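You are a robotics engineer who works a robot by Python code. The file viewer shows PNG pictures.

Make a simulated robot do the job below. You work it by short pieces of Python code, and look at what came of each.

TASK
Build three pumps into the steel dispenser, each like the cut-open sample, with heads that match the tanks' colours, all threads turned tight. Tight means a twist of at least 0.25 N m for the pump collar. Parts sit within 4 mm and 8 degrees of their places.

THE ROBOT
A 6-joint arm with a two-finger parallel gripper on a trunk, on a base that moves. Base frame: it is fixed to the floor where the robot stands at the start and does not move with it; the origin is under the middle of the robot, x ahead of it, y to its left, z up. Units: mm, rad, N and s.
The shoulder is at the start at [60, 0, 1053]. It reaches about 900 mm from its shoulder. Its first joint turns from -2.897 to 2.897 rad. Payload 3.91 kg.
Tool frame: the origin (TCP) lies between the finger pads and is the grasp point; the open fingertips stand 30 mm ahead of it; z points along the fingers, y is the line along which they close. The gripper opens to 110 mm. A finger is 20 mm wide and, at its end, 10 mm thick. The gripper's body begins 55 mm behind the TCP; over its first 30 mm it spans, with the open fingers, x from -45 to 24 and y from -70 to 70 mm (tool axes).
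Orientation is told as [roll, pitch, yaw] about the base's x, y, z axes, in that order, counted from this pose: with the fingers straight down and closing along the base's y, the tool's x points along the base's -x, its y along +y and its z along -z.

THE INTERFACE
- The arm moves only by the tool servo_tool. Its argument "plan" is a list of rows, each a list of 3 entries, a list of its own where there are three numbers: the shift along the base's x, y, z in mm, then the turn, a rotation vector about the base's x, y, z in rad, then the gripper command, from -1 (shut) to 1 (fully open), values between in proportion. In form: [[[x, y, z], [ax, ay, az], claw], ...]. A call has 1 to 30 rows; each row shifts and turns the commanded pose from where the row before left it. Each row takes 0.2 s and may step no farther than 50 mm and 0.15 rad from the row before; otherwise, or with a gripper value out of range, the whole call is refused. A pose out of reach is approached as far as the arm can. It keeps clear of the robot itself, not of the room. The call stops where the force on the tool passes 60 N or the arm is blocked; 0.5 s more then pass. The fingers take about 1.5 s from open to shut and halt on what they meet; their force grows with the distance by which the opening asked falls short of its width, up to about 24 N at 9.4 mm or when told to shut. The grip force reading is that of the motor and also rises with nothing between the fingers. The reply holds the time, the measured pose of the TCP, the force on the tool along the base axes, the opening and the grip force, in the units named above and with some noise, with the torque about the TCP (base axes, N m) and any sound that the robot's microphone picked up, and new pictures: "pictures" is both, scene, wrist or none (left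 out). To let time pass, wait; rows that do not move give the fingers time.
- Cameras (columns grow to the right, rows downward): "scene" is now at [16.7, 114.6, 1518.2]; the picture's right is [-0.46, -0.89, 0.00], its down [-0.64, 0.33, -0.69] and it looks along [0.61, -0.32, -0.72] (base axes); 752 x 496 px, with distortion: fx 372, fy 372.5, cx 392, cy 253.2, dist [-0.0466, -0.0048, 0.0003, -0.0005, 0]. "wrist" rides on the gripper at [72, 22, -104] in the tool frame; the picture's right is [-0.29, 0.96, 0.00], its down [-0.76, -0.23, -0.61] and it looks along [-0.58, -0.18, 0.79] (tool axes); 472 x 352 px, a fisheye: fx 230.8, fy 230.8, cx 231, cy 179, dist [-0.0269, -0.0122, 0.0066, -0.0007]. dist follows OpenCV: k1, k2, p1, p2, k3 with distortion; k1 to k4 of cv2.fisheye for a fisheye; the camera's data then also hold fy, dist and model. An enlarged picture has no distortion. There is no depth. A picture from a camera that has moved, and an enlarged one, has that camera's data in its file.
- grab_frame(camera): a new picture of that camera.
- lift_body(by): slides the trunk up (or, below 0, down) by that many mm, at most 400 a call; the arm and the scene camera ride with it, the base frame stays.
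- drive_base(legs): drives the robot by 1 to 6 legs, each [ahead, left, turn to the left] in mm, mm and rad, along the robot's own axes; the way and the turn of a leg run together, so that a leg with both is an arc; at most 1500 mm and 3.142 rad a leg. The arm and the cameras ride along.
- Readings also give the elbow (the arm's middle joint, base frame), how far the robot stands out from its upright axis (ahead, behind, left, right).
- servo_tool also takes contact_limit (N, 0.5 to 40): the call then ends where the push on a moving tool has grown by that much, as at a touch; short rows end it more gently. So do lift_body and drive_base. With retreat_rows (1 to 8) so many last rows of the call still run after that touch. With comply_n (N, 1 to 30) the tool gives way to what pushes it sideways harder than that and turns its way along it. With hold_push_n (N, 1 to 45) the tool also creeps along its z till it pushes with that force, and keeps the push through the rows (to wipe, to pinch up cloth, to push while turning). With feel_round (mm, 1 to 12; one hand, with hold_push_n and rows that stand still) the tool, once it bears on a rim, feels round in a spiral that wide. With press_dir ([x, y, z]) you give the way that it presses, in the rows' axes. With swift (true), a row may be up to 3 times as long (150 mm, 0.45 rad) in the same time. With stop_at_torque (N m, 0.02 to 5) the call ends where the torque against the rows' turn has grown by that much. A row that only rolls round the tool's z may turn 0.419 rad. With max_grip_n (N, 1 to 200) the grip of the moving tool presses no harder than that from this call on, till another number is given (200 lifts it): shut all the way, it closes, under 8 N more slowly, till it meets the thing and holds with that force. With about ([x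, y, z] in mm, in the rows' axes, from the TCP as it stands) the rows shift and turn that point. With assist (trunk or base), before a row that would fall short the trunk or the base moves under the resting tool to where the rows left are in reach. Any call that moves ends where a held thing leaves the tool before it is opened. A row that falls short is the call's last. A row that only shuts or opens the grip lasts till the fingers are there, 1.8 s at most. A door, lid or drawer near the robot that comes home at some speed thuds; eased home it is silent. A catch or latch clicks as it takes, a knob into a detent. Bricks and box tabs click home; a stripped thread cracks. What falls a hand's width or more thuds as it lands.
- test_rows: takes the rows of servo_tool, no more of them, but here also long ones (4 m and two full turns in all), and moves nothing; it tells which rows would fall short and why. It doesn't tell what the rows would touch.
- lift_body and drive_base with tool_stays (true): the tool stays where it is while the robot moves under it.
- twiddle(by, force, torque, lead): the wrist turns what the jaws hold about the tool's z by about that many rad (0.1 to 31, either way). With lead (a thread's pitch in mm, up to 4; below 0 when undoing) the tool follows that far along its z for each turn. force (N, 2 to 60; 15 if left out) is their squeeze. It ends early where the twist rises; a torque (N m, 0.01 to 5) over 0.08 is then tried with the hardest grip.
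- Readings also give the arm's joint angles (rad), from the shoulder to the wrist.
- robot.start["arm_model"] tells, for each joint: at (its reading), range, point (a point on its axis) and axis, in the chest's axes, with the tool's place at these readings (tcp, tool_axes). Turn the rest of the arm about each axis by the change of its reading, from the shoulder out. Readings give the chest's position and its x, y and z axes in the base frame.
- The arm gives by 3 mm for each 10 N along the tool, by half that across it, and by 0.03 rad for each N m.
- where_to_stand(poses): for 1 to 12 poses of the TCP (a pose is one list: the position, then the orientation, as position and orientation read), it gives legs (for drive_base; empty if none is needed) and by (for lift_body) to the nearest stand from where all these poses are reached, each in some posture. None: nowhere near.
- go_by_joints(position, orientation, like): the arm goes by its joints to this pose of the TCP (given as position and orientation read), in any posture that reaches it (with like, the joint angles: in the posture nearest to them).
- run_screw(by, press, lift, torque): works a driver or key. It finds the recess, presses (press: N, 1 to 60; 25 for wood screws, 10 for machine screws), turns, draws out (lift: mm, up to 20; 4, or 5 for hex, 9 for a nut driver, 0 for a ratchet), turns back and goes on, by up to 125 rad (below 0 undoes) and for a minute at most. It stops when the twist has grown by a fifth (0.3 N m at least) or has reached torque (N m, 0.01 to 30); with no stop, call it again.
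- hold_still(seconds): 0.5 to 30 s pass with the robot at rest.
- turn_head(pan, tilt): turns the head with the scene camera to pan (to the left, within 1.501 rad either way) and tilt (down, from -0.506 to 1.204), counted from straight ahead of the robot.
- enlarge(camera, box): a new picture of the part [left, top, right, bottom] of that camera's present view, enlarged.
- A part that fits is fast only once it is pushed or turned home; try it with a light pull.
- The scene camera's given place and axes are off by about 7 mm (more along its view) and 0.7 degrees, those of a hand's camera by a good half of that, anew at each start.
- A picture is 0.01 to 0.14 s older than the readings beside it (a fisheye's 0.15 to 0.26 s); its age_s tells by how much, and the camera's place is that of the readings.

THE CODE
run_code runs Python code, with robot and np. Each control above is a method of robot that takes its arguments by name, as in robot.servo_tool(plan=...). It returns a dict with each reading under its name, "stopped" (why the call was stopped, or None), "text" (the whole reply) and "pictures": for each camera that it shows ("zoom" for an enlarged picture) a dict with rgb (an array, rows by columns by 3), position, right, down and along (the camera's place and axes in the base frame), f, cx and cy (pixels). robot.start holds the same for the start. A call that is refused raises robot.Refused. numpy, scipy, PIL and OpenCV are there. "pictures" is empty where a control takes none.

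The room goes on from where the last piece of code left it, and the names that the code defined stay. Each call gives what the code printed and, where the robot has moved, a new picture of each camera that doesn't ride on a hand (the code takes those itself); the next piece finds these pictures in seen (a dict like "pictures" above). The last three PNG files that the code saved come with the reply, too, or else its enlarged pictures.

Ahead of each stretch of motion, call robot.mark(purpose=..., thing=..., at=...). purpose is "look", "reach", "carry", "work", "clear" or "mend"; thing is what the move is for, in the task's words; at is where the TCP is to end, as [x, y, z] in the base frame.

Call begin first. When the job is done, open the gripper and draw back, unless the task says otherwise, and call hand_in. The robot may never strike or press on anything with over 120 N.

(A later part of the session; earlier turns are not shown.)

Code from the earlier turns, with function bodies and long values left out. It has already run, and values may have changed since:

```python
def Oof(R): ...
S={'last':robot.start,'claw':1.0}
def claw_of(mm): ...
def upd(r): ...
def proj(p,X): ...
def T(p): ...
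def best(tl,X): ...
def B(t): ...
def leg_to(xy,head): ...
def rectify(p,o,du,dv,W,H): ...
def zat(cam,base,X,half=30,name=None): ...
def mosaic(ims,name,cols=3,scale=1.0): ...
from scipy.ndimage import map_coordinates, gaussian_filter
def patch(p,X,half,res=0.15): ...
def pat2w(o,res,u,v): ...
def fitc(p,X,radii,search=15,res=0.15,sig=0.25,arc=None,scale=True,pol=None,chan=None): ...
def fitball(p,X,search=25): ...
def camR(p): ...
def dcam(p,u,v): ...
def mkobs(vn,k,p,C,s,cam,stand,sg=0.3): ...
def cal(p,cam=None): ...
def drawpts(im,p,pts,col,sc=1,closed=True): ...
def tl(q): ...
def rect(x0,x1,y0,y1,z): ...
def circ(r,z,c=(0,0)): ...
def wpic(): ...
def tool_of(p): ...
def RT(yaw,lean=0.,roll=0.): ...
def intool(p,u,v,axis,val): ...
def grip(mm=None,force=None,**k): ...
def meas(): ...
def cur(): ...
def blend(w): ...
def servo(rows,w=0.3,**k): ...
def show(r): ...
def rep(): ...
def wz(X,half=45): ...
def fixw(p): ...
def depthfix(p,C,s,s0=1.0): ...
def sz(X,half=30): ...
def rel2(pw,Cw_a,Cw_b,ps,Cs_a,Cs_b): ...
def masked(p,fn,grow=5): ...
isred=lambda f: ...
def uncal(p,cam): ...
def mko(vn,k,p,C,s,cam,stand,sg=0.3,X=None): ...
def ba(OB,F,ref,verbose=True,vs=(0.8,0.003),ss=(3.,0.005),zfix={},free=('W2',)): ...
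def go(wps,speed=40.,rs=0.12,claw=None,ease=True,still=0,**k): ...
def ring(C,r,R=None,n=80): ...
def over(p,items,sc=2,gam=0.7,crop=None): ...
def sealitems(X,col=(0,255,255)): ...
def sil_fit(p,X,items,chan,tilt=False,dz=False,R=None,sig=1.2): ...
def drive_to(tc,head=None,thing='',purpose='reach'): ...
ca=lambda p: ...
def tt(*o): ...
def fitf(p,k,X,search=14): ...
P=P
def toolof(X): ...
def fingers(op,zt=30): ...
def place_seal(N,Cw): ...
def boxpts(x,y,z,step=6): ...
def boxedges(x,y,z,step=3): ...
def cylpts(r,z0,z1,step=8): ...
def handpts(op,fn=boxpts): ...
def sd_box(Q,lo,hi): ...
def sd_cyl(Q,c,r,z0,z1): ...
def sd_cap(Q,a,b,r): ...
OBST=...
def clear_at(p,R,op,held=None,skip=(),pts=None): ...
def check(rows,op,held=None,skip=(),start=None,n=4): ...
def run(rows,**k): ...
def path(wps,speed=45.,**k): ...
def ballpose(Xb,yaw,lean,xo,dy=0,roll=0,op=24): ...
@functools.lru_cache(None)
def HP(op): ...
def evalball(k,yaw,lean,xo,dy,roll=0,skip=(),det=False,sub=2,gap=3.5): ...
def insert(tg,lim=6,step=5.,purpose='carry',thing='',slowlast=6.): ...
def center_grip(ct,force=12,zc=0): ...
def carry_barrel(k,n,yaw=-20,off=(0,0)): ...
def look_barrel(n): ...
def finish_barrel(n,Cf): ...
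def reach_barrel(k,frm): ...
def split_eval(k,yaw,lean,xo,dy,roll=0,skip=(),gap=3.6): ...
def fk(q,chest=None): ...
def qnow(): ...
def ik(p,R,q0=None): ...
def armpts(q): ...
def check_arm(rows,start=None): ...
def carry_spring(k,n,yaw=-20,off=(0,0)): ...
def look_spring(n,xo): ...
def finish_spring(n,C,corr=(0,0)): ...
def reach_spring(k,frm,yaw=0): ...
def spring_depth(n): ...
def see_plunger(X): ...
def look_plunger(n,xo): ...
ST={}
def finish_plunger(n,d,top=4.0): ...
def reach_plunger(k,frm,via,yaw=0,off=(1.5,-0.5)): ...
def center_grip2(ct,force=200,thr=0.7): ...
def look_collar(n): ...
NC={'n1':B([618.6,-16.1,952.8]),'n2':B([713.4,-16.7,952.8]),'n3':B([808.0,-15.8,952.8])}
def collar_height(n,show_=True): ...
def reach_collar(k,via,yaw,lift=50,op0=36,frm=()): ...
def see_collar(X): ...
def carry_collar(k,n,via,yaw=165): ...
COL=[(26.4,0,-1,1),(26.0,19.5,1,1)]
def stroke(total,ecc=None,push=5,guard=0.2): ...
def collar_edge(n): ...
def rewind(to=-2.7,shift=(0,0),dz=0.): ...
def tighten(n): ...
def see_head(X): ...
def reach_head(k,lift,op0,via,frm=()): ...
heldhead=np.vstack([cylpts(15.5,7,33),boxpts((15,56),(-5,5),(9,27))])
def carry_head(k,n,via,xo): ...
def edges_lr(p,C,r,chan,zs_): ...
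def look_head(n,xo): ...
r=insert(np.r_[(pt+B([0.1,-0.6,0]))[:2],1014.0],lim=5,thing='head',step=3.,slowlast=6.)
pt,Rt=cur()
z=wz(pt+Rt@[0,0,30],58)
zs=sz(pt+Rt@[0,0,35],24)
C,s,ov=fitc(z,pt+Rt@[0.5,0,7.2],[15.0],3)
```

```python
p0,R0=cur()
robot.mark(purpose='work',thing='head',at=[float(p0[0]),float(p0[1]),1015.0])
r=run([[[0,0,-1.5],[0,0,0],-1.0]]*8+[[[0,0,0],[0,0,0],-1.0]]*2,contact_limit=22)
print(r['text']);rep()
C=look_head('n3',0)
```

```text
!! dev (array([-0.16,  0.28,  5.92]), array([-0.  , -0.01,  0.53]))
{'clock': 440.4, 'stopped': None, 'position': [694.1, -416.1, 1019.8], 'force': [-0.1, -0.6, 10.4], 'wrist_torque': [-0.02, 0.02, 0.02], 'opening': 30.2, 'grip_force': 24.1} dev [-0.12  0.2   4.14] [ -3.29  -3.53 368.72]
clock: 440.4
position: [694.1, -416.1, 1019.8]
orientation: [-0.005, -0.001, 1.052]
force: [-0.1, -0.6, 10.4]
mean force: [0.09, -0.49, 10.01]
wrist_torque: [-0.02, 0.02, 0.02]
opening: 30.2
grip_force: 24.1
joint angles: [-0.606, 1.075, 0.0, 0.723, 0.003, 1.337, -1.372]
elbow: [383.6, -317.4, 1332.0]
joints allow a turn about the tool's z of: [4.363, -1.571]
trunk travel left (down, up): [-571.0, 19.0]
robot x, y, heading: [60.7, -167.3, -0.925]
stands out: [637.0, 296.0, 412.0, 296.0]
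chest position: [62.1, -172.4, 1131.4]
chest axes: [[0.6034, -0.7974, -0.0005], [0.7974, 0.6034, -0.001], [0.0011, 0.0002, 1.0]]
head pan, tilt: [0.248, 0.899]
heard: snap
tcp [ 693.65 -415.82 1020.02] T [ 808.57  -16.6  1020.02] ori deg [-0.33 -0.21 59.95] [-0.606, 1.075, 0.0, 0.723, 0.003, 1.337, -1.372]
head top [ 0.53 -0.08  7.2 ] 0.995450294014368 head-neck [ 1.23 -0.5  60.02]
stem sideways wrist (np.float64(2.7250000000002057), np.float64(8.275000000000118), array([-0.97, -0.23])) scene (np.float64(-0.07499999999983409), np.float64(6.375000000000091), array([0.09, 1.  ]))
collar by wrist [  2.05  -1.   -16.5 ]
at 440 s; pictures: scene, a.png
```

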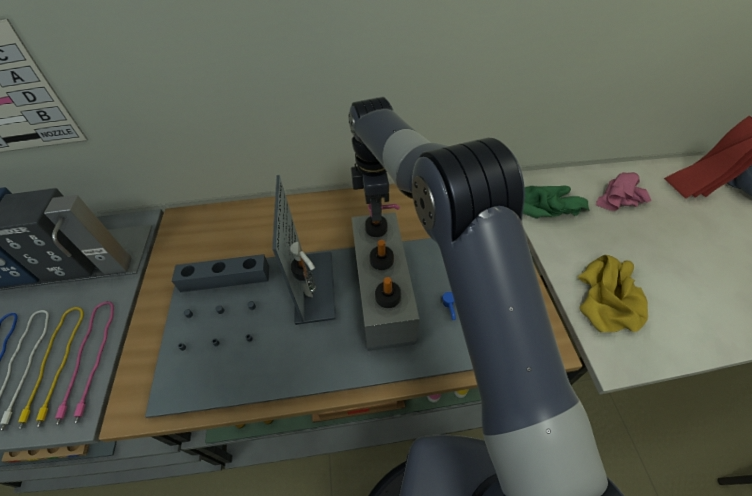

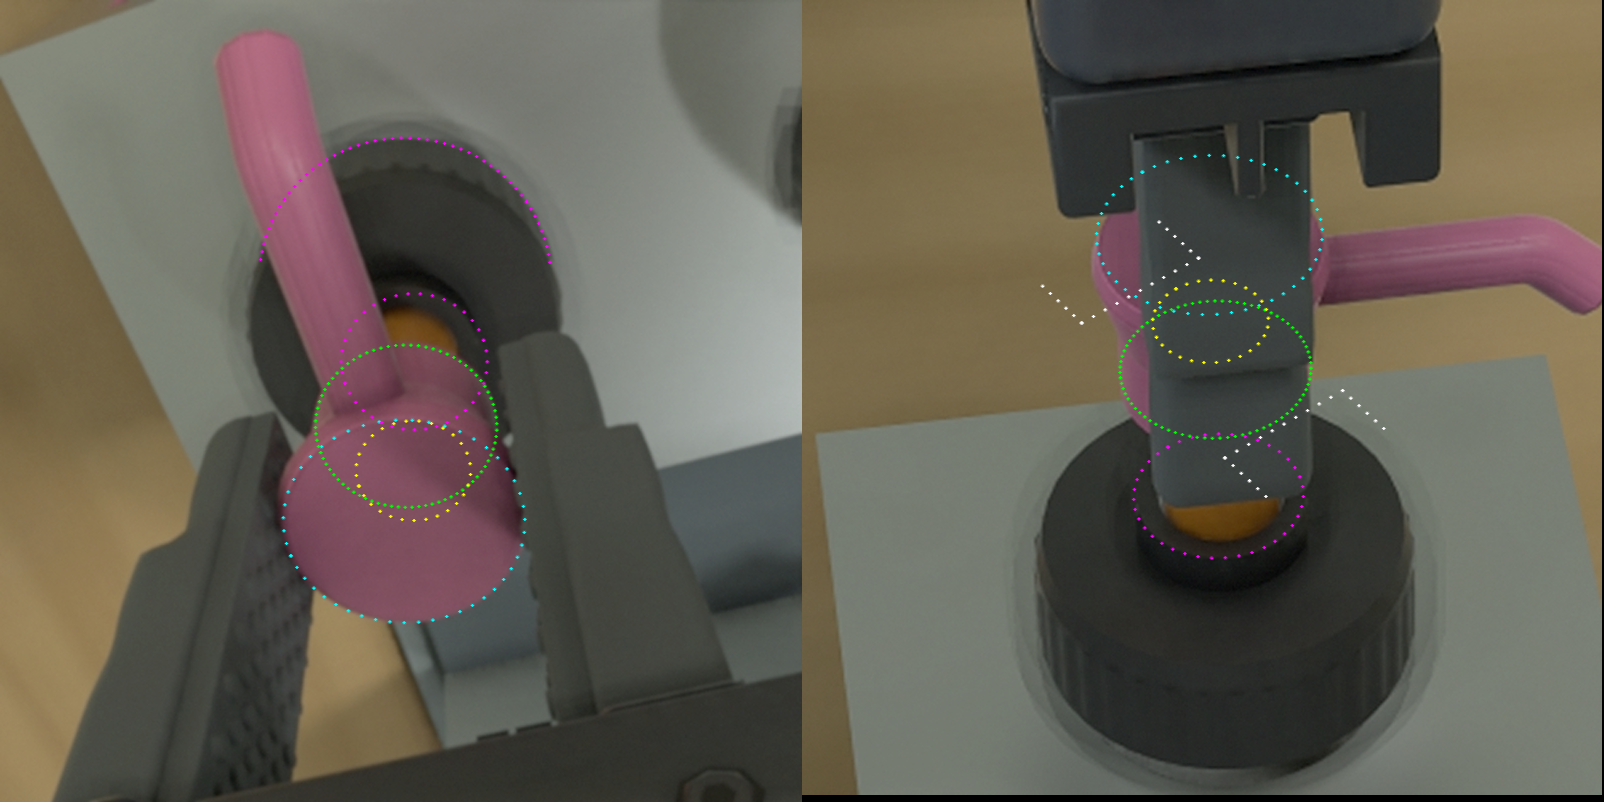

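```python
p0,R0=cur()
robot.mark(purpose='work',thing='head',at=[float(p0[0]),float(p0[1]),1025.0])
r=run([[[0,0,2.0],[0,0,0],-1.0]]*4+[[[0,0,0],[0,0,0],-1.0]]*3,contact_limit=14)
print(r['text'][:330], r.get('heard'));rep()
C=look_head('n3',0)
```

```text
!! dev (array([-0.16, -0.25, -6.09]), array([0.  , 0.  , 0.26]))
{'clock': 442.0, 'stopped': None, 'position': [693.5, -416.2, 1022.1], 'force': [0.1, -0.7, 0.4], 'wrist_torque': [0.02, 0.02, -0.01], 'opening': 30.2, 'grip_force': 23.6} dev [-0.11 -0.18 -4.26] [  0.76   1.27 184.26]
clock: 442.0
position: [693.5, -416.2, 1022.1]
orientation: [-0.001, -0.002, 1.053]
force: [0.1, -0.7, 0.4]
mean force: [0.1, -0.17, -0.13]
wrist_torque: [0.02, 0.02, -0.01]
opening: 30.2
grip_force: 23.6
joint angles: [-0.606, 1.073, 0.0, 0.717, 0.005, 1.347, -1.372]
elbow: [383.6, -317.4, 1332.0]
joints allow a turn about the  None
tcp [ 693.49 -416.07 1021.93] T [ 808.56  -16.89 1021.93] ori deg [ 0.07  0.09 44.85] [-0.606, 1.073, 0.0, 0.717, 0.005, 1.347, -1.372]
head top [ 0.53 -0.09  7.2 ] 0.9959837398721476 head-neck [ 1.3  -0.68 61.93]
stem sideways wrist (np.float64(1.1500000000001833), np.float64(10.000000000000142), array([-0.88, -0.47])) scene (np.float64(-0.5249999999998405), np.float64(4.725000000000067), array([0.09, 1.  ]))
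collar by wrist [  2.2   -0.37 -16.5 ]
at 442 s; pictures: scene, a.png
```

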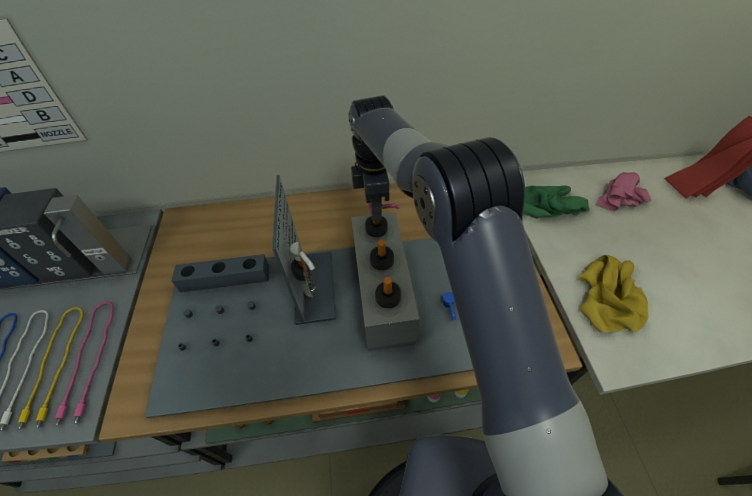

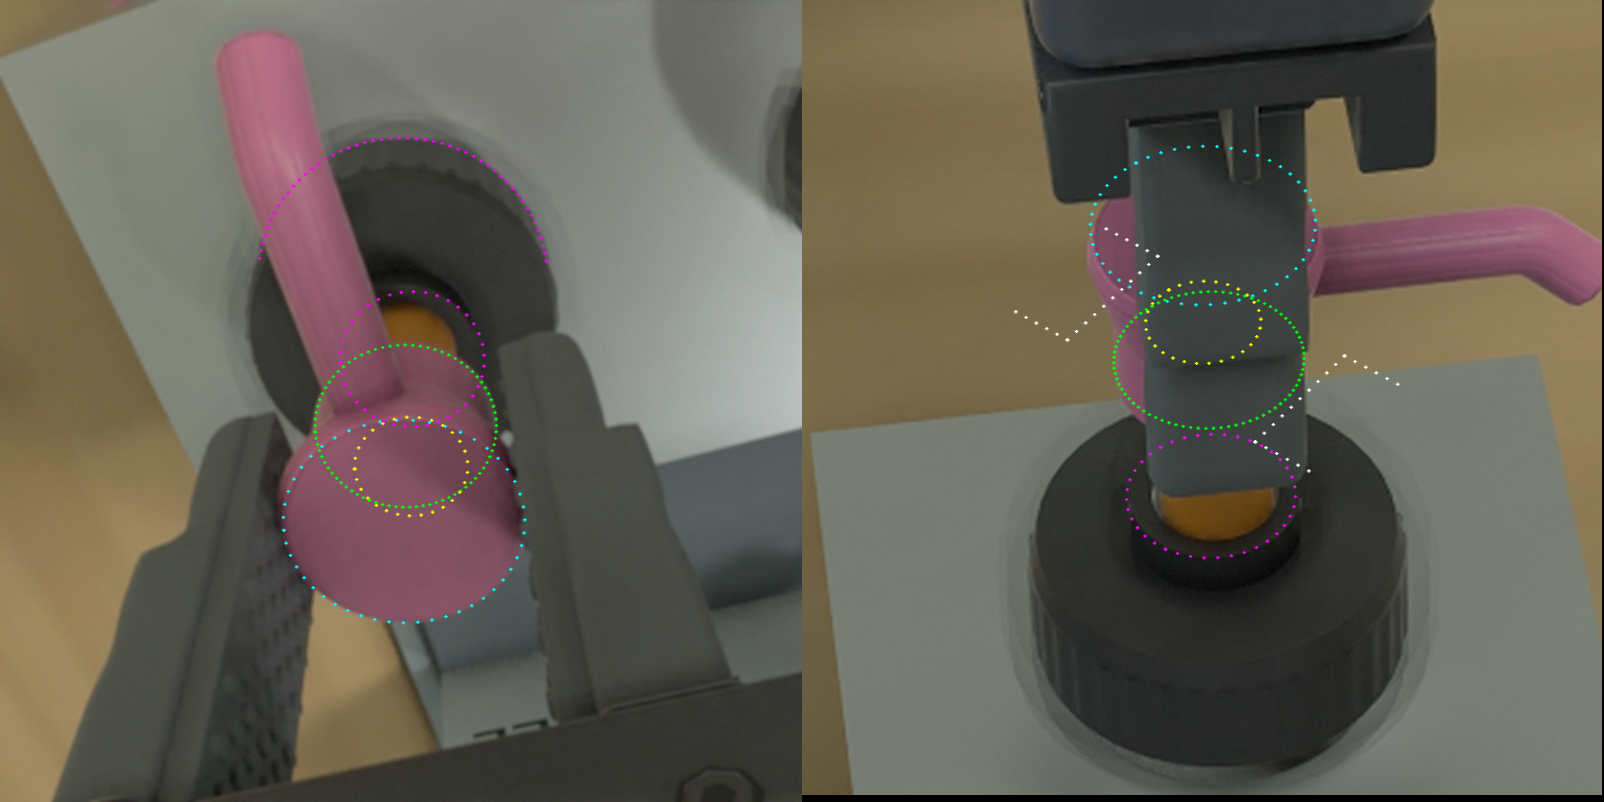

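```python
R0=np.diag([-1.,1.,-1.])   # restore the reference orientation that I overwrote
S['cmd']=(np.array([693.7,-416.1,1022.1]),RT(90))
r=upd(robot.grab_frame(camera='wrist')) if False else None
print(S.keys()); print(S['last']['orientation'], np.degrees(Oof(RT(90))))
```

```text
dict_keys(['last', 'claw', 'cmd', 'dev'])
[-0.001, -0.002, 1.053] [ 0.    0.   60.23]
at 442 s; pictures: none, as the robot has not moved
```

```python
blend(0.0);print(S['dev'])
pa,Ra=cur()
robot.mark(purpose='work',thing='head',at=[float(pa[0]),float(pa[1]),1040.0])
r=run([[[0,0,1.5],[0,0,0],-1.0]]*13+[[[0,0,0],[0,0,0],-1.0]]*2,contact_limit=2.5)
print(r['text'][:330], r.get('heard'));rep()
C=look_head('n3',0)
```

```text
(array([-0.21,  0.03, -0.17]), array([ 0., -0.,  0.]))
{'clock': 445.2, 'stopped': "stopped in row 14: the force on the tool changed by as much as was asked; the commanded pose now lies on the row's line, as far along as the tool got", 'position': [694.0, -416.7, 1038.7], 'force': [1.0, -0.9, -1.2], 'wrist_torque': [0.02, 0.05, -0.01], 'opening': 30.2, 'grip_force': 24.3} dev [-0.17 -0.38 -3.33] [ 2.7  -1.09  1.96]
clock: 445.2
position: [694.0, -416.7, 1038.7]
orientation: [-0.001, -0.002, 1.053]
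force: [1.0, -0.9, -1.2]
wrist_torque: [0.02, 0.05, -0.01]
opening: 30.2
grip_force: 24.3
joint angles: [-0.604, 1.058, 0.0, 0.7, 0.005, 1.382, -1.372]
elbow: [383.2, -314.9, 1337.2]
joints allow a turn about the tool's z of: [4.363, -1.571]
trun None
tcp [ 693.53 -416.48 1038.27] T [ 808.79  -17.23 1038.27] ori deg [ 0.02 -0.17 90.11] [-0.604, 1.058, 0.0, 0.7, 0.005, 1.382, -1.372]
head top [ 0.54 -0.06  7.2 ] 0.9960756017448574 head-neck [ 1.15 -1.25 78.27]
stem sideways wrist (np.float64(1.275000000000185), np.float64(5.62500000000008), array([-0.96,  0.28])) scene (np.float64(-0.9249999999998462), np.float64(8.175000000000116), array([0.09, 1.  ]))
collar by wrist [  1.65  -1.49 -16.5 ]
at 445 s; pictures: scene, a.png
```

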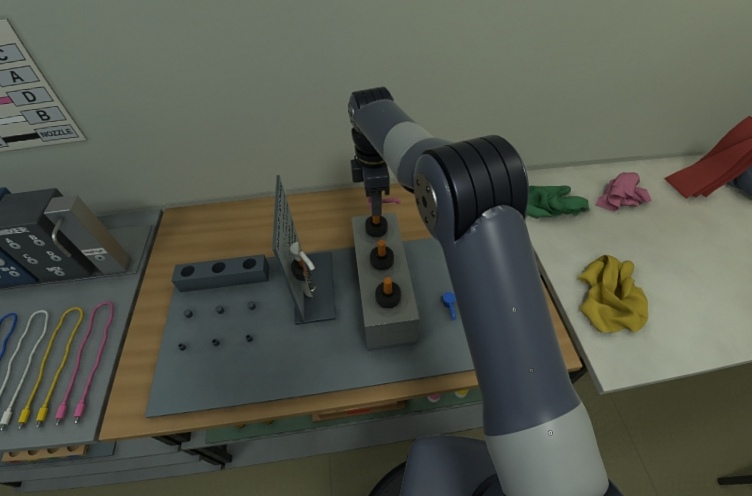

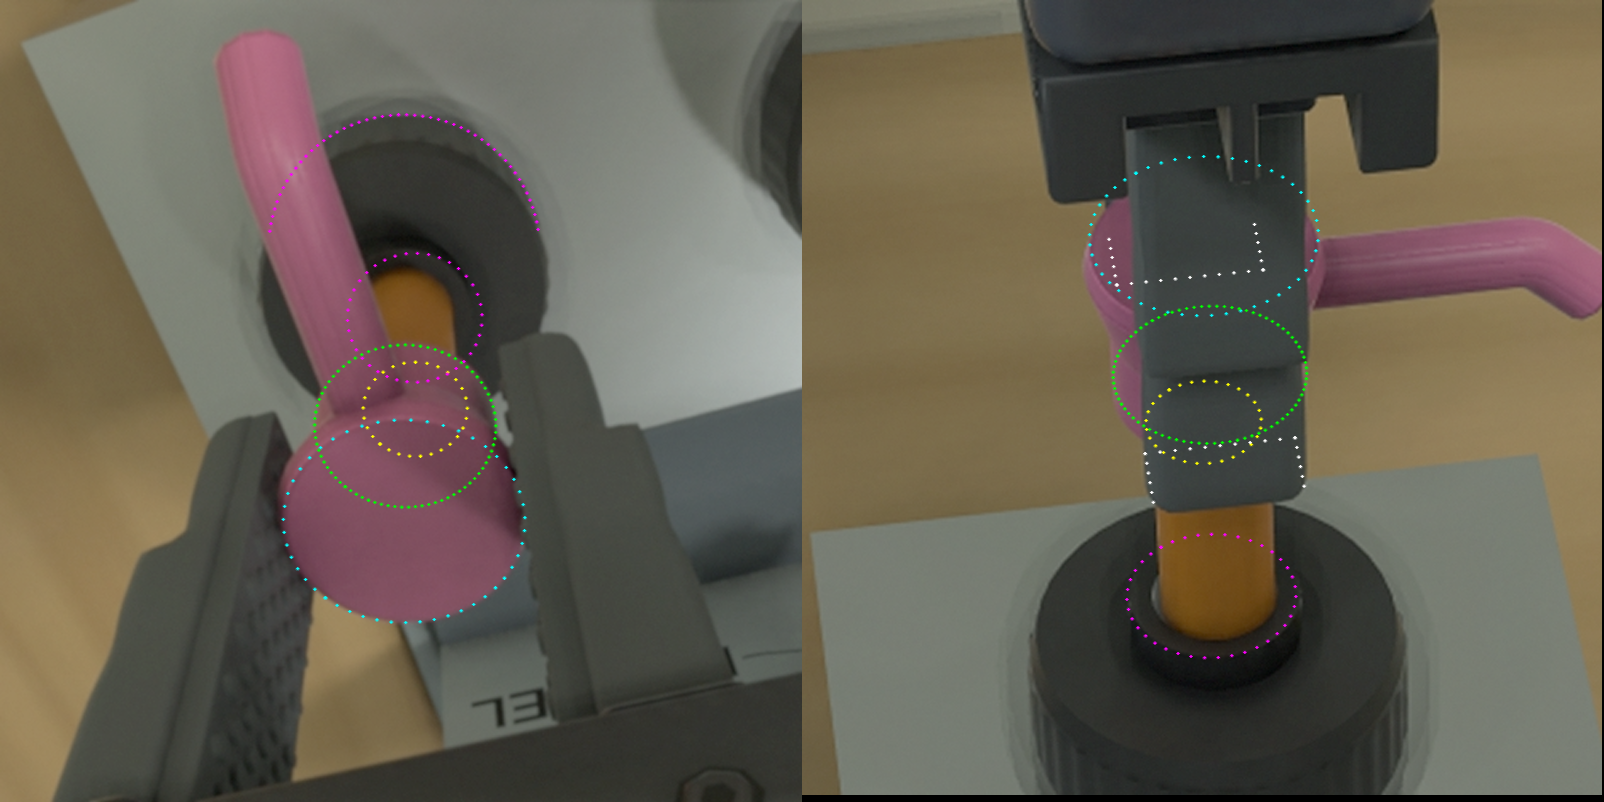

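```python
pa,Ra=cur()
robot.mark(purpose='work',thing='head',at=[693.7,-416.1,1020.0])
d=np.array([693.7,-416.1,0])-[pa[0],pa[1],0]
r=run([[[d[0]/3,d[1]/3,-4.5],[0,0,0],-1.0]]*3+[[[0,0,-2.0],[0,0,0],-1.0]]*3+[[[0,0,0],[0,0,0],-1.0]]*2,contact_limit=3)
print(r['text'][:330], r.get('heard'));rep()
print(P['hb'],T(P['hb']),P['hy'],T(P['hy']));print({k:OBST[k] for k in ('hb','hbs','stemn3','n3')})
```

```text
{'clock': 447.0, 'stopped': None, 'position': [694.4, -416.6, 1020.6], 'force': [-0.3, 0.6, 1.2], 'wrist_torque': [0.05, 0.0, 0.01], 'opening': 30.2, 'grip_force': 24.3} dev [ 1.   -0.42  1.37] [-1.29 -2.93 -0.13]
clock: 447.0
position: [694.4, -416.6, 1020.6]
orientation: [-0.003, -0.002, 1.053]
force: [-0.3, 0.6, 1.2]
mean force: [0.64, 0.5, 2.05]
wrist_torque: [0.05, 0.0, 0.01]
opening: 30.2
grip_force: 24.3
joint angles: [-0.606, 1.077, 0.0, 0.719, 0.005, 1.342, -1.372]
elbow: [387.7, -315.2, 1330.0]
joints allow a turn about the tool None
tcp [ 694.   -416.23 1019.18] T [ 809.07  -16.77 1019.18] ori deg [-0.03 -0.17 90.11] [-0.606, 1.077, 0.0, 0.719, 0.005, 1.342, -1.372]
[ 487.21 -472.85  834.35] [ 657.68 -168.58  834.35] [ 413.47 -603.02  834.35] [ 658.29 -318.19  834.35]
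{'hb': (<function sd_cyl at 0x7f2918033d80>, ([np.float64(657.2770418605431), np.float64(-167.46055062214427)], 15.5, 800, 835)), 'hbs': (<function sd_cap at 0x7f2918033ce0>, ([np.float64(642.2770418605431), np.float64(-167.46055062214427), 829], [np.float64(604.2770418605431), np.float64(-167.46055062214427), 822], 6)), 'stemn3': (<function sd_cyl at 0x7f2918033d80>, (array([807.57, -16.4 ]), 9, 950, np.float64(998.7970644298188))), 'n3': (<function sd_cyl at 0x7f2918033d80>, (array([807.7, -16.5]), 27, 920, 964))}
at 447 s; pictures: scene
```

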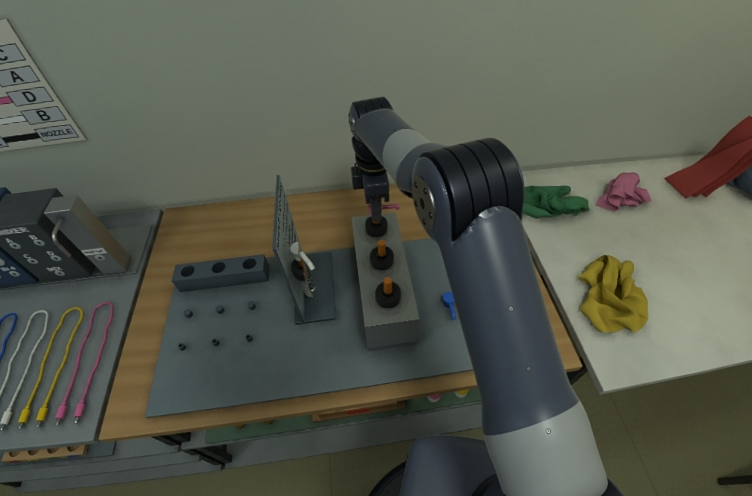

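```python
def add_head(n):
    c=T(NC[n])[:2]
    OBST['H'+n]=(sd_cyl,(c,15.5,980,1014.5))
    OBST['H'+n+'s']=(sd_cap,([c[0],c[1]-15,1008],[c[0],c[1]-56,1003],6))
add_head('n3')
pa,Ra=cur()
robot.mark(purpose='clear',thing='head',at=(pa+[0,0,45]).tolist())
r=grip(48)
X=P['hb']+B([0.3,0,0]);tg=X+[0,0,7.5]
rows=path([(pa+[0,0,48],Ra,20),(B([720,-130,1040]),None,60),(tg+[0,0,55],RT(0),25),(tg,None)],claw=lambda f:claw_of(48),still=2)
print(check(rows[:6],48),check(rows,48,skip=('mat',)))
print(robot.test_rows(plan=rows[:30])['text'])
```

```text
{'clock': 447.6, 'stopped': None, 'position': [694.7, -416.5, 1019.2], 'force': [-0.5, -0.4, -0.1], 'wrist_torque': [-0.01, 0.02, 0.0], 'opening': 48.1, 'grip_force': 0.1} dev [-0.06 -0.26 -0.16] [ 0.09  1.82 -0.36]
clearance [('Hn3', (7.1, 0)), ('stemn3', (13.5, 0)), ('Hn3s', (15.9, 4)), ('n3', (31.4, 0))] rows 6
clearance [('Hn3', (7.1, 0)), ('hb', (7.4, 19)), ('stemn3', (13.5, 0)), ('Hn3s', (15.9, 4))] rows 20
7.1 7.1
every row is in reach
at 448 s; pictures: scene
```

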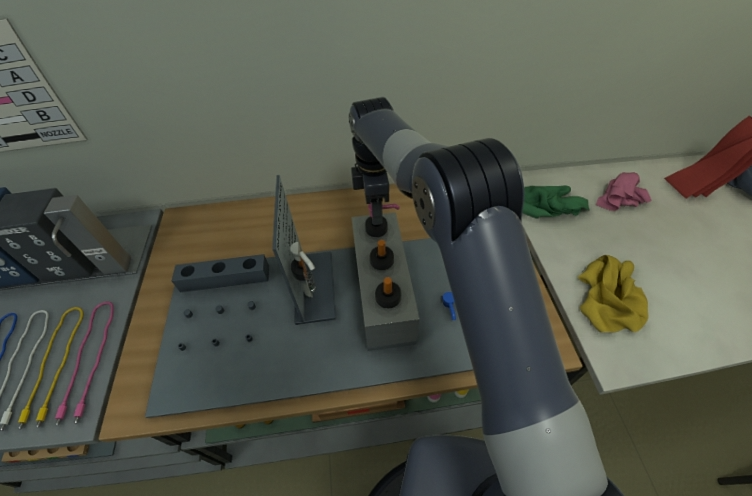

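```python
robot.mark(purpose='reach',thing='blue head',at=tg.tolist())
r=run(rows);print(r.get('heard'));rep();ct=see_head(X)
```

```text
{'clock': 451.7, 'stopped': None, 'position': [487.4, -471.1, 842.8], 'force': [0.2, 0.6, 0.3], 'wrist_torque': [-0.03, 0.01, 0.0], 'opening': 48.1, 'grip_force': 0.0} dev [-0.39  1.56  0.56] [-2.75 -0.65  1.27]
None
tcp [ 487.36 -472.53  842.02] T [ 657.65 -168.24  842.02] ori deg [-0.04 -0.03  0.02] [-0.353, 1.038, 0.0, 1.503, -0.005, 0.595, -0.049]
head [-1.   -1.2   7.67] 1.0028895414214085 [-0.8  -1.13  7.35]
at 452 s; pictures: scene, a.png
```

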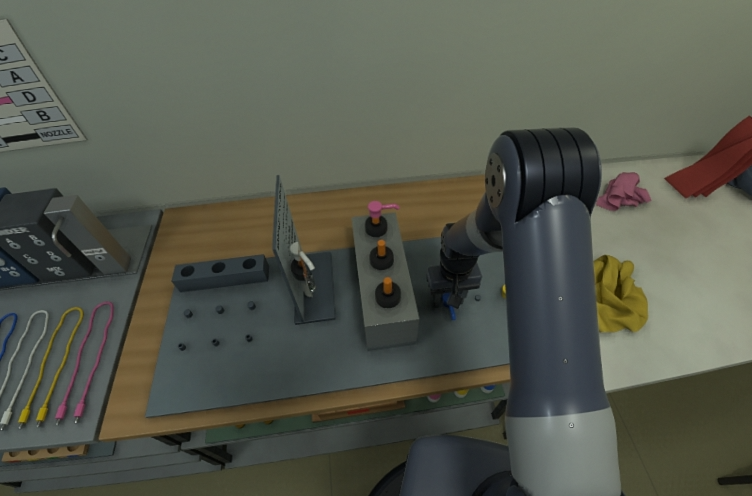

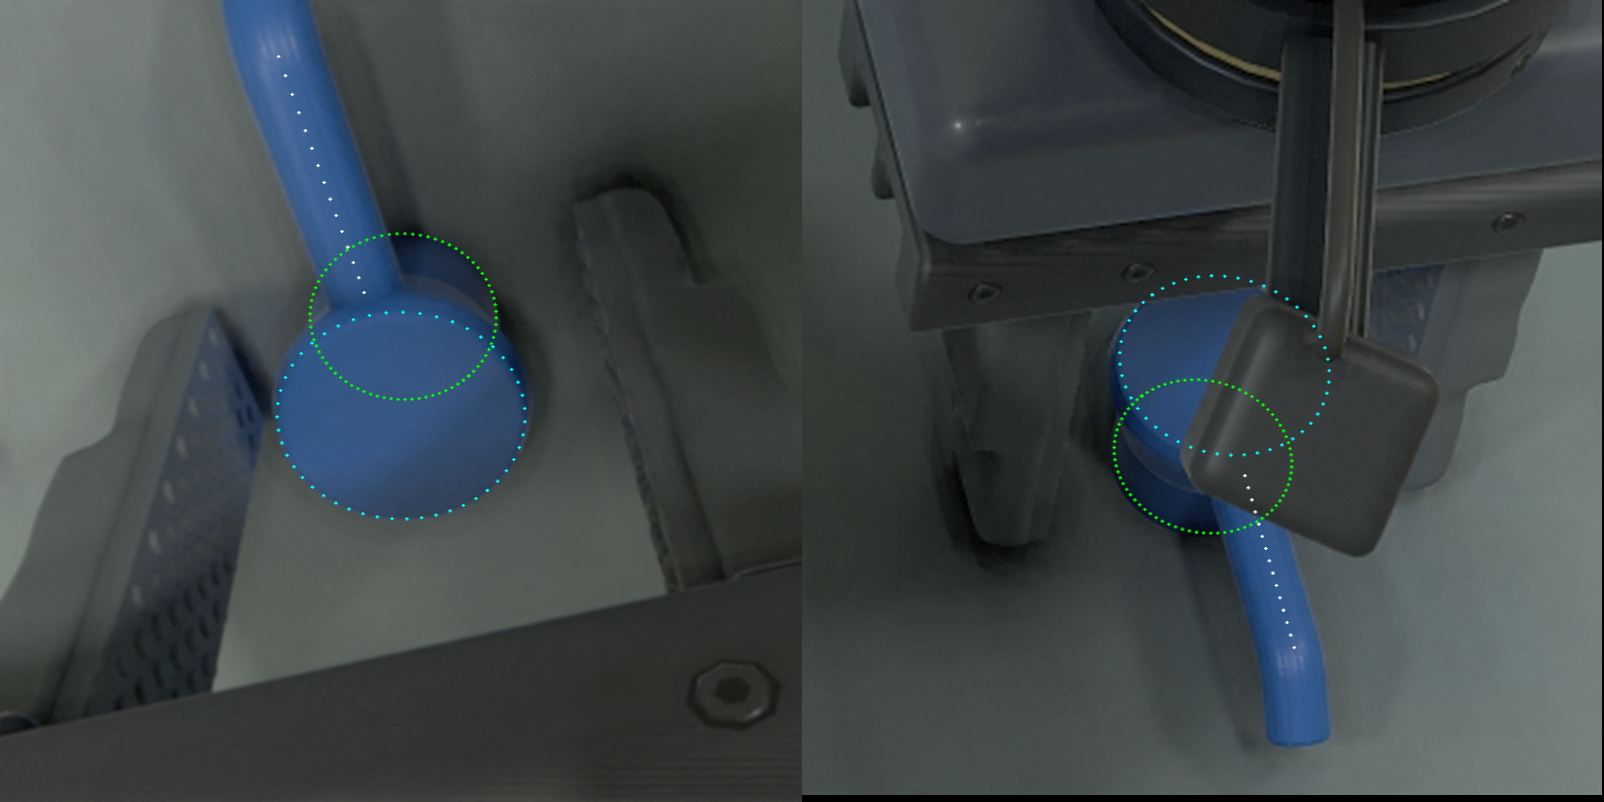

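```python
print({k:OBST[k][1] for k in ('t0','t1','t2')})
z=robot.enlarge(camera='scene',box=[420,260,520,340])
from PIL import Image
Image.fromarray(z['pictures']['zoom']['rgb']).save('a.png')
print({k:np.round(T(v),1) for k,v in P.items()})
```

```text
{'t0': (array([630.75, 449.23]), 6.8, 800, 823), 't1': (array([631.09, 374.63]), 6.8, 800, 823), 't2': (array([631.47, 299.55]), 6.8, 800, 823)}
{'b1': array([ 530.6, -165.5,  815.3]), 'b2': array([726.5,  69. , 815.2]), 'b3': array([643.2,  60. , 815.2]), 'c1': array([550.4, 440.5, 836.1]), 'c2': array([ 736.1, -194.3,  836.1]), 'c3': array([ 825. , -264.8,  836.1]), 'hb': array([ 657.7, -168.6,  834.3]), 'hp': array([ 658. , -243.2,  834.3]), 'hy': array([ 658.3, -318.2,  834.3]), 'k1': array([808.8, 451.5, 922.8]), 'k2': array([809.3, 376.8, 922.8]), 'k3': array([809.8, 302. , 922.8]), 'n1': array([617.3, -16. , 946.2]), 'n2': array([711.9, -15.7, 946.2]), 'n3': array([806.6, -15.3, 946.2]), 'p1': array([674.7, 481.3, 887.7]), 'p2': array([591.3, 266.3, 887.7]), 'p3': array([ 731.6, -307.6,  887.7]), 'r1': array([521.8, 301.9, 820. ]), 'r2': array([629.9, 406.1, 820. ]), 'r3': array([ 542., -290.,  820.]), 's1': array([714. , 450.9, 861.8]), 's2': array([714.5, 376.2, 861.8]), 's3': array([714.9, 301.5, 861.8]), 'n1c': array([618.6, -16.5, 946.2]), 'n2c': array([713.2, -16.2, 946.2]), 'n3c': array([807.9, -15.8, 946.2])}
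at 452 s; pictures: a.png
```

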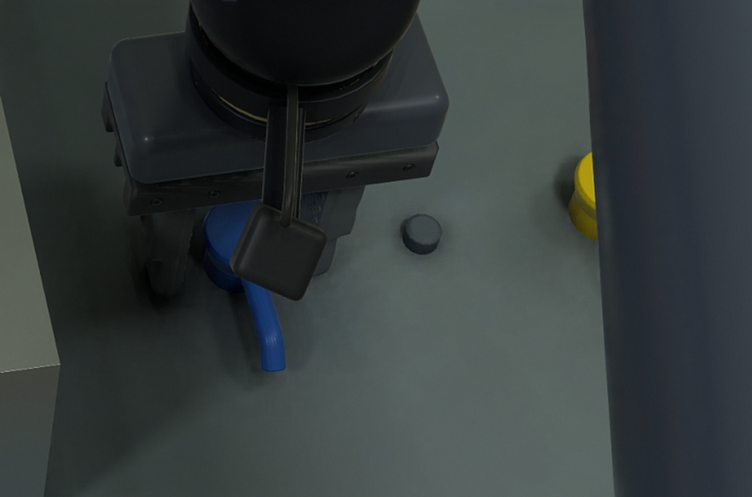

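```python
robot.mark(purpose='reach',thing='blue head',at=cur()[0].tolist())
r=center_grip2([-1.0,-1.0],200)
ct=see_head(X)
```

```text
{'clock': 452.7, 'stopped': None, 'position': [487.8, -472.7, 842.9], 'force': [0.1, 0.0, -0.1], 'wrist_torque': [0.0, 0.02, -0.01], 'opening': 30.4, 'grip_force': 23.8} dev [-0.96  1.21  0.68] [1.7  0.27 0.24]
head [-0.27 -0.03  7.87] 1.0018024831086023 [-0.14  0.01  7.67]
at 453 s; pictures: scene, a.png
```

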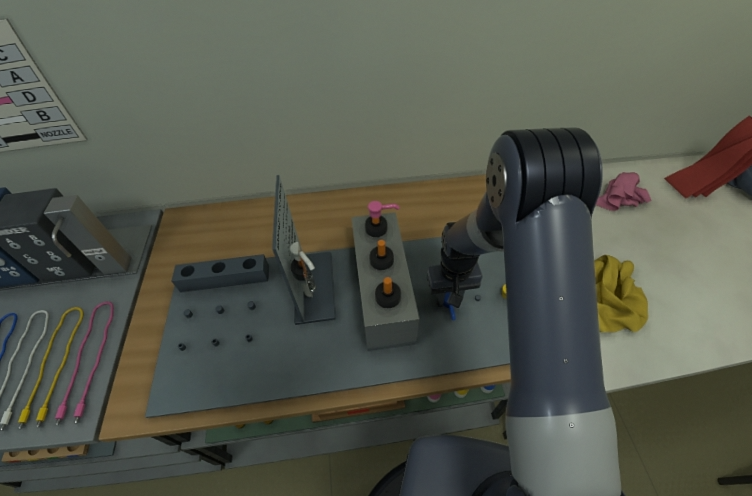

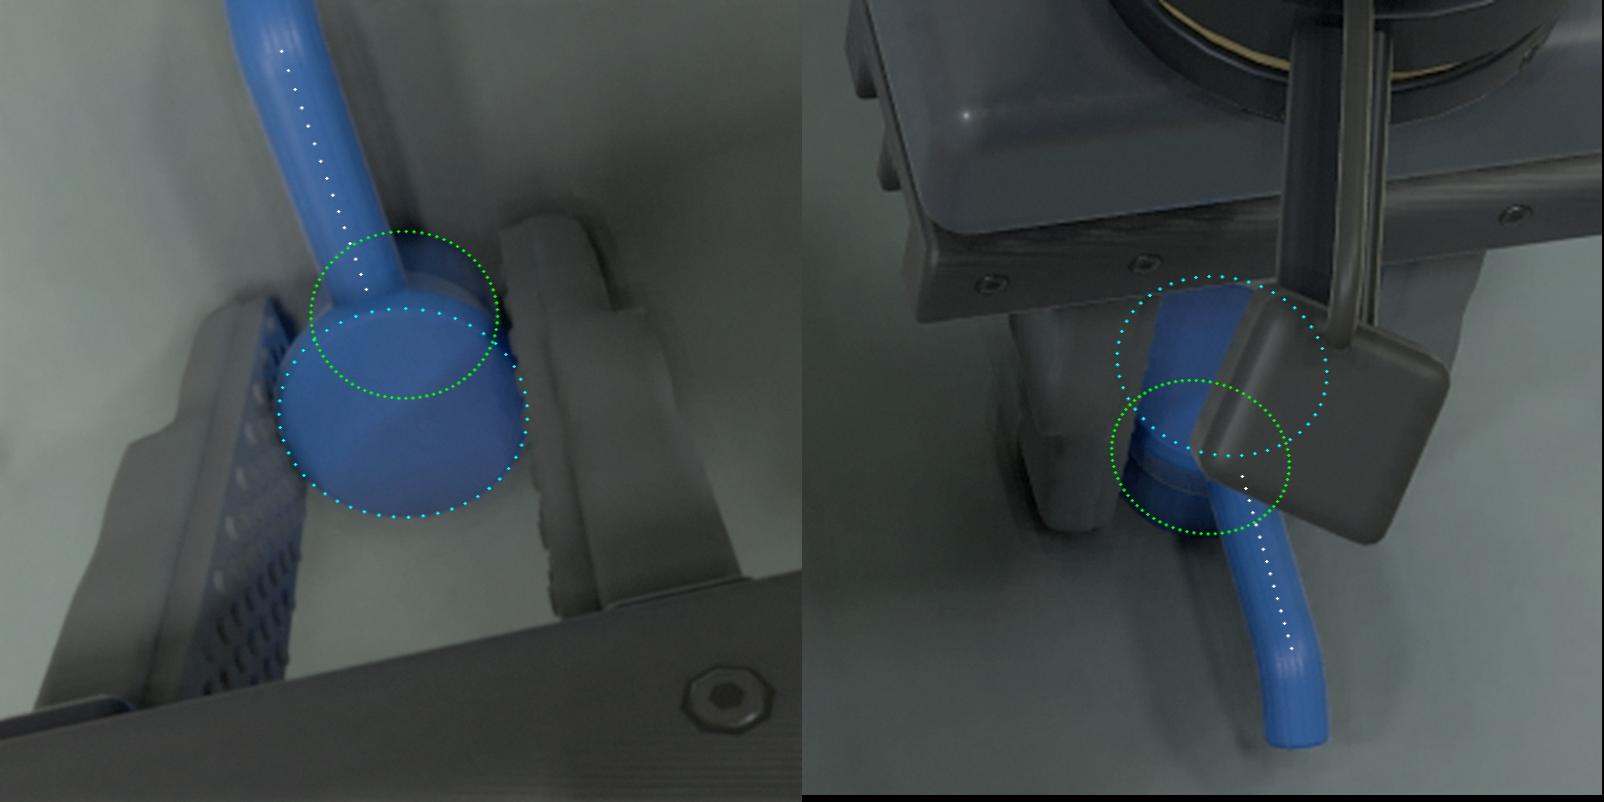

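```python
C=carry_head('hb','n2',[(B([690,-125,1045]),None,60)],-0.2)
```

```text
clearance [('stemn2', (7.9, 16)), ('disp', (40.5, 0)), ('n2', (40.5, 16)), ('Hn3', (49.9, 16))] rows 19
{'clock': 456.6, 'stopped': None, 'position': [609.8, -368.6, 1036.1], 'force': [-0.1, 0.6, 0.1], 'wrist_torque': [0.01, -0.03, 0.02], 'opening': 30.4, 'grip_force': 24.2} dev [ 0.1   0.35 -1.39] [ 2.47  3.72 -0.09]
tcp [ 610.31 -369.19 1037.08] T [ 713.07  -17.49 1037.08] ori deg [ 0.08 -0.01 90.  ] [-0.642, 0.801, 0.0, 1.189, 0.002, 1.155, -1.333]
head top [-0.17  0.02  7.2 ] 0.9895083016519157 head-neck [-0.05  0.07 77.08]
stem sideways wrist (np.float64(1.5250000000001886), np.float64(5.375000000000076), array([-0.95,  0.3 ])) scene (np.float64(1.6697754290362354e-13), np.float64(8.150000000000116), array([0.11, 0.99]))
collar by wrist [  1.25  -0.92 -16.5 ]
at 457 s; pictures: scene, a.png
```

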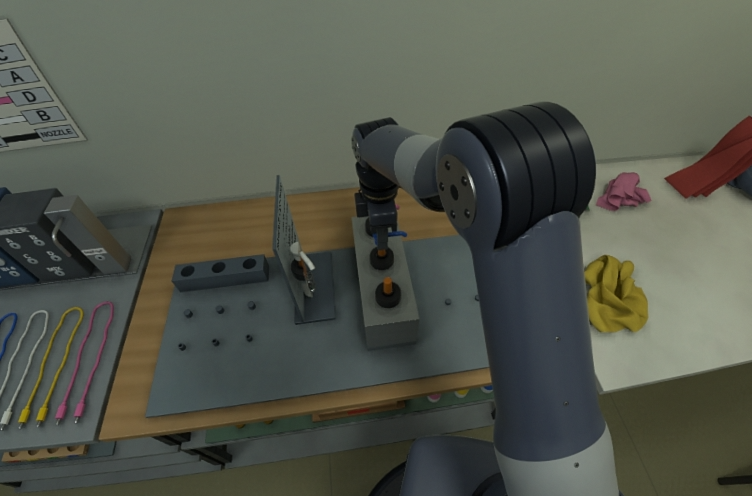

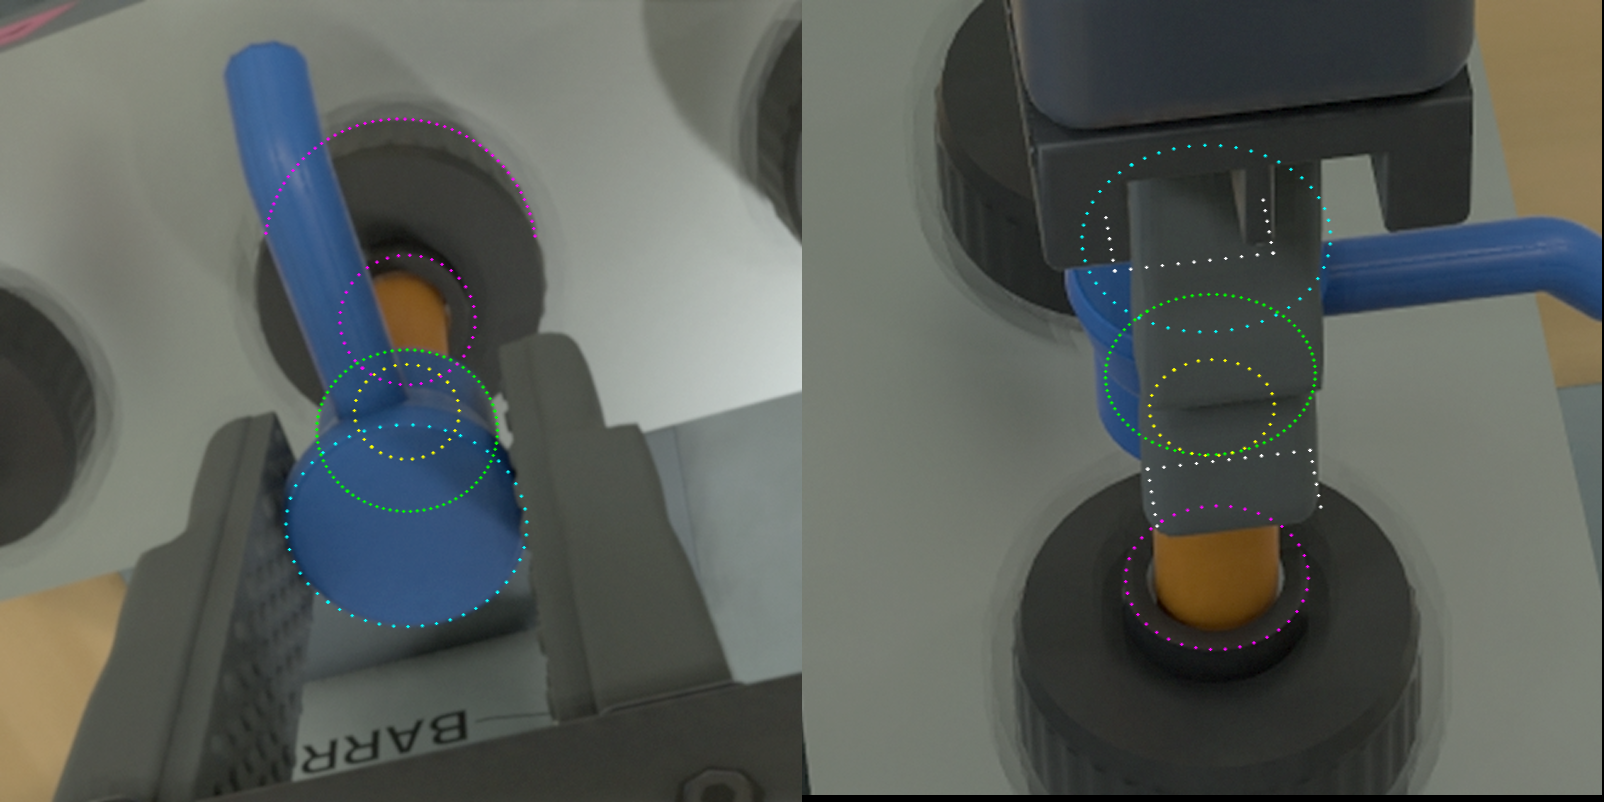

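```python
def put_head(n,dT,zo=0.5,name='head'):
    pa,Ra=cur();tg=pa+B([dT[0],dT[1],0]);tg[2]=1025.0+zo
    r=insert(tg,lim=5,step=3.,thing=name,slowlast=6.)
    z=r['position'][2];print('entered to',z,r.get('heard'))
    if z>1028.3+zo: return r
    pa,Ra=cur()
    robot.mark(purpose='work',thing=name,at=[float(pa[0]),float(pa[1]),1019.0])
    n_=int(round((pa[2]-1014.5-zo)/1.5))
    r=robot.servo_tool(plan=[[[0,0,-1.5],[0,0,0],-1.0]]*n_+[[[0,0,0],[0,0,0],-1.0]]*2,contact_limit=22);upd(r)
    S['cmd']=(pa-[0,0,1.5*n_],Ra)
    if r['stopped']: blend(1.0)
    show(r);print('heard',r.get('heard'),r.get('mean force'));return r
r=put_head('n2',[0.6,-0.9],0.5,'blue head');rep();C=look_head('n2',-0.2)
```

```text
{'clock': 457.9, 'stopped': None, 'position': [611.5, -370.5, 1026.1], 'force': [-0.3, -0.1, 4.4], 'wrist_torque': [-0.01, 0.02, 0.0], 'opening': 30.4, 'grip_force': 24.1} dev [0.61 0.11 1.2 ] [ 1.37  1.95 -0.24]
entered to 1026.1 None
{'clock': 459.8, 'stopped': None, 'position': [610.7, -370.8, 1020.7], 'force': [-0.6, 0.5, 11.6], 'wrist_torque': [0.03, 0.01, -0.01], 'opening': 30.4, 'grip_force': 24.1} dev [0.61 0.11 1.2 ] [ 1.37  1.95 -0.24]
heard snap [-0.97, -0.15, 12.82]
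tcp [ 610.57 -370.24 1015.36] T [ 713.82  -18.28 1015.36] ori deg [ 0.12 -0.01 89.99] [-0.639, 0.824, 0.0, 1.199, 0.0, 1.115, -1.335]
head top [-0.08  0.02  7.2 ] 0.9871527169758528 head-neck [ 0.69 -0.8  55.36]
stem sideways wrist (np.float64(-0.024999999999833378), np.float64(6.825000000000097), array([-0.96,  0.28])) scene (np.float64(-0.49999999999984013), np.float64(9.10000000000013), array([0.11, 0.99]))
collar by wrist [ -0.26  -1.88 -16.5 ]
at 460 s; pictures: scene, a.png
```

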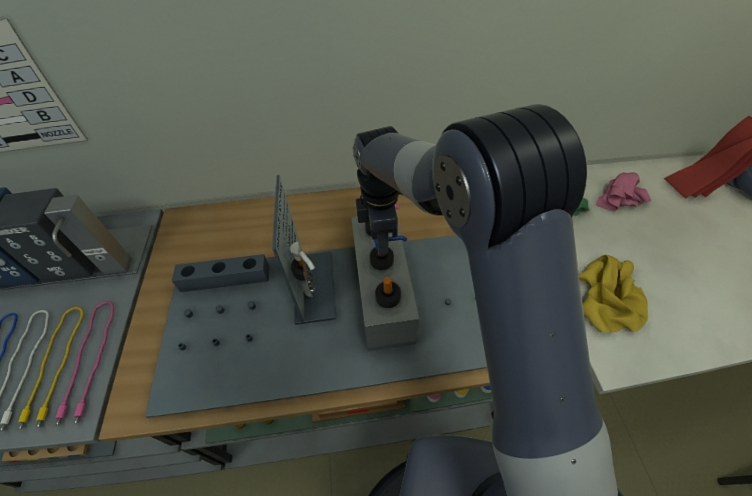

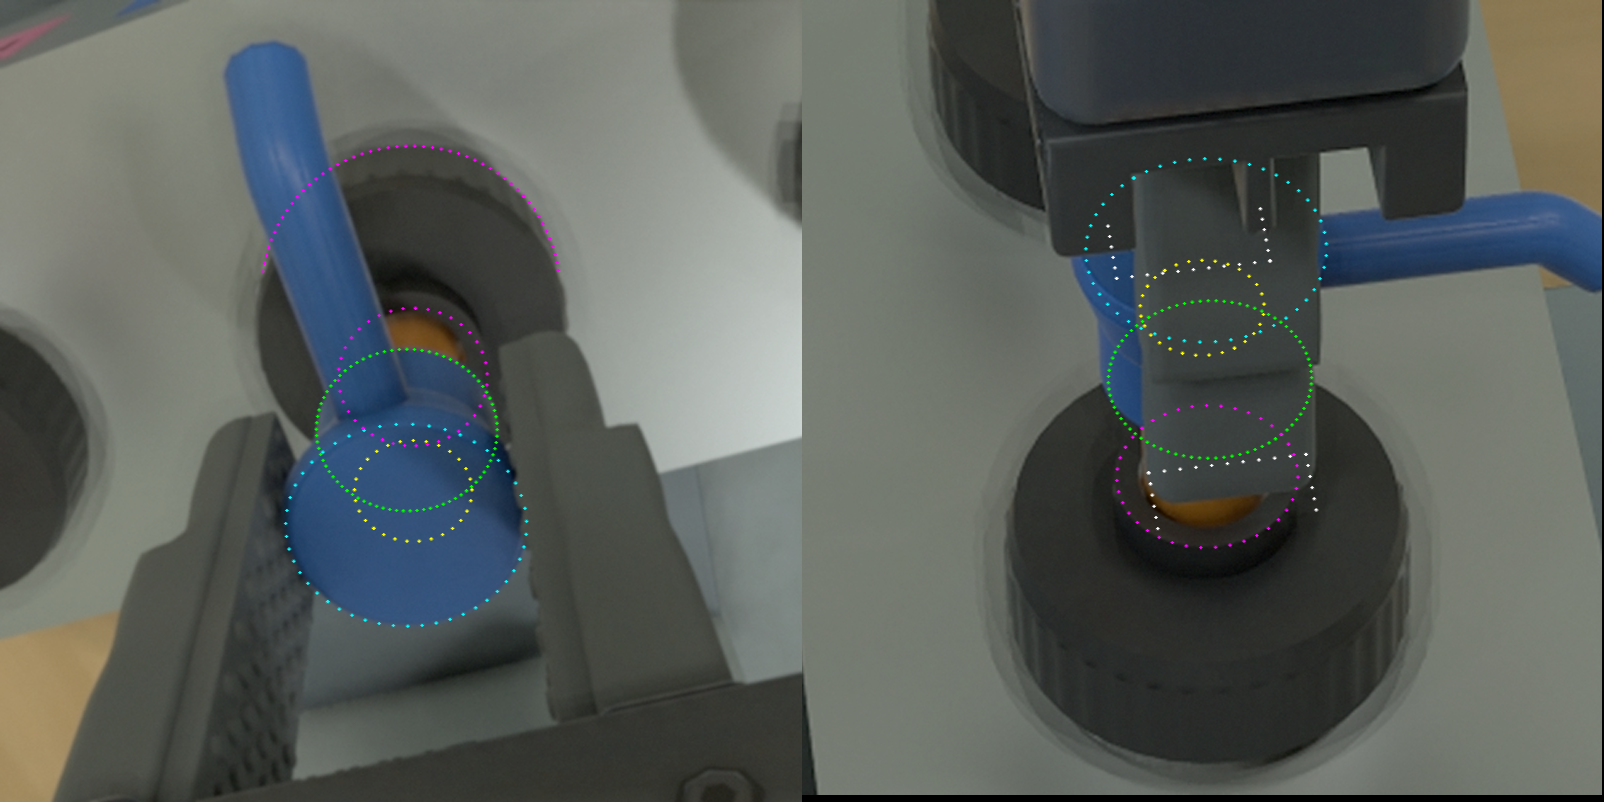

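```python
def pull_head(name,zo=0.5):
    pa,Ra=cur()
    robot.mark(purpose='work',thing=name,at=[float(pa[0]),float(pa[1]),1039.0])
    h=1032.0+zo-pa[2]
    r=run([[[0,0,h/4],[0,0,0],-1.0]]*4)
    r=run([[[0,0,1.5],[0,0,0],-1.0]]*8+[[[0,0,0],[0,0,0],-1.0]]*2,contact_limit=2.5)
    print('pull',r['stopped'],r['position'],r['force'],r.get('heard'))
    if not r['stopped']: return False
    pb,_=cur();d=pa-pb;h=pb[2]-1019.6-zo
    robot.mark(purpose='work',thing=name,at=[float(pa[0]),float(pa[1]),1020.5])
    r=run([[[d[0]/3,d[1]/3,-(h-6)/3],[0,0,0],-1.0]]*3+[[[0,0,-2.0],[0,0,0],-1.0]]*3+[[[0,0,0],[0,0,0],-1.0]]*2,contact_limit=3)
    print(r.get('heard'),r.get('mean force'));rep()
    return True
ok=pull_head('blue head',0.5);print(ok);C=look_head('n2',-0.2)
```

```text
{'clock': 461.1, 'stopped': None, 'position': [610.3, -370.8, 1032.1], 'force': [0.0, 0.9, -1.2], 'wrist_torque': [-0.01, 0.0, 0.0], 'opening': 30.4, 'grip_force': 24.3} dev [-0.34  0.33 -1.  ] [-0.98  1.36 -0.16]
{'clock': 463.1, 'stopped': "stopped in row 7: the force on the tool changed by as much as was asked; the commanded pose now lies on the row's line, as far along as the tool got", 'position': [609.2, -370.1, 1039.0], 'force': [0.2, -0.4, -0.3], 'wrist_torque': [0.01, 0.0, 0.01], 'opening': 30.4, 'grip_force': 24.5} dev [-0.77  0.01 -5.12] [-1.37 -0.17 -1.07]
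pull stopped in row 7: the force on the tool changed by as much as was asked; the commanded pose now lies on the row's line, as far along as the tool got [609.2, -370.1, 1039.0] [0.2, -0.4, -0.3] None
{'clock': 464.9, 'stopped': None, 'position': [610.8, -369.6, 1020.8], 'force': [0.1, -0.2, 0.8], 'wrist_torque': [-0.01, 0.0, 0.0], 'opening': 30.4, 'grip_force': 24.0} dev [0.38 0.77 0.98] [0.71 0.55 0.74]
None [0.23, 0.11, 0.57]
tcp [ 610.68 -370.01 1020.39] T [ 713.8   -18.02 1020.39] ori deg [ 0.1   0.07 89.94] [-0.639, 0.824, 0.0, 1.199, 0.002, 1.119, -1.335]
True
head top [-0.08  0.02  7.2 ] 0.9872013577636415 head-neck [ 0.67 -0.55 60.39]
stem sideways wrist (np.float64(-1.9499999999998607), np.float64(5.750000000000082), array([-0.96,  0.29])) scene (np.float64(1.0250000000001815), np.float64(7.875000000000112), array([0.11, 0.99]))
collar by wrist [  0.45  -1.01 -16.5 ]
at 465 s; pictures: scene, a.png
```

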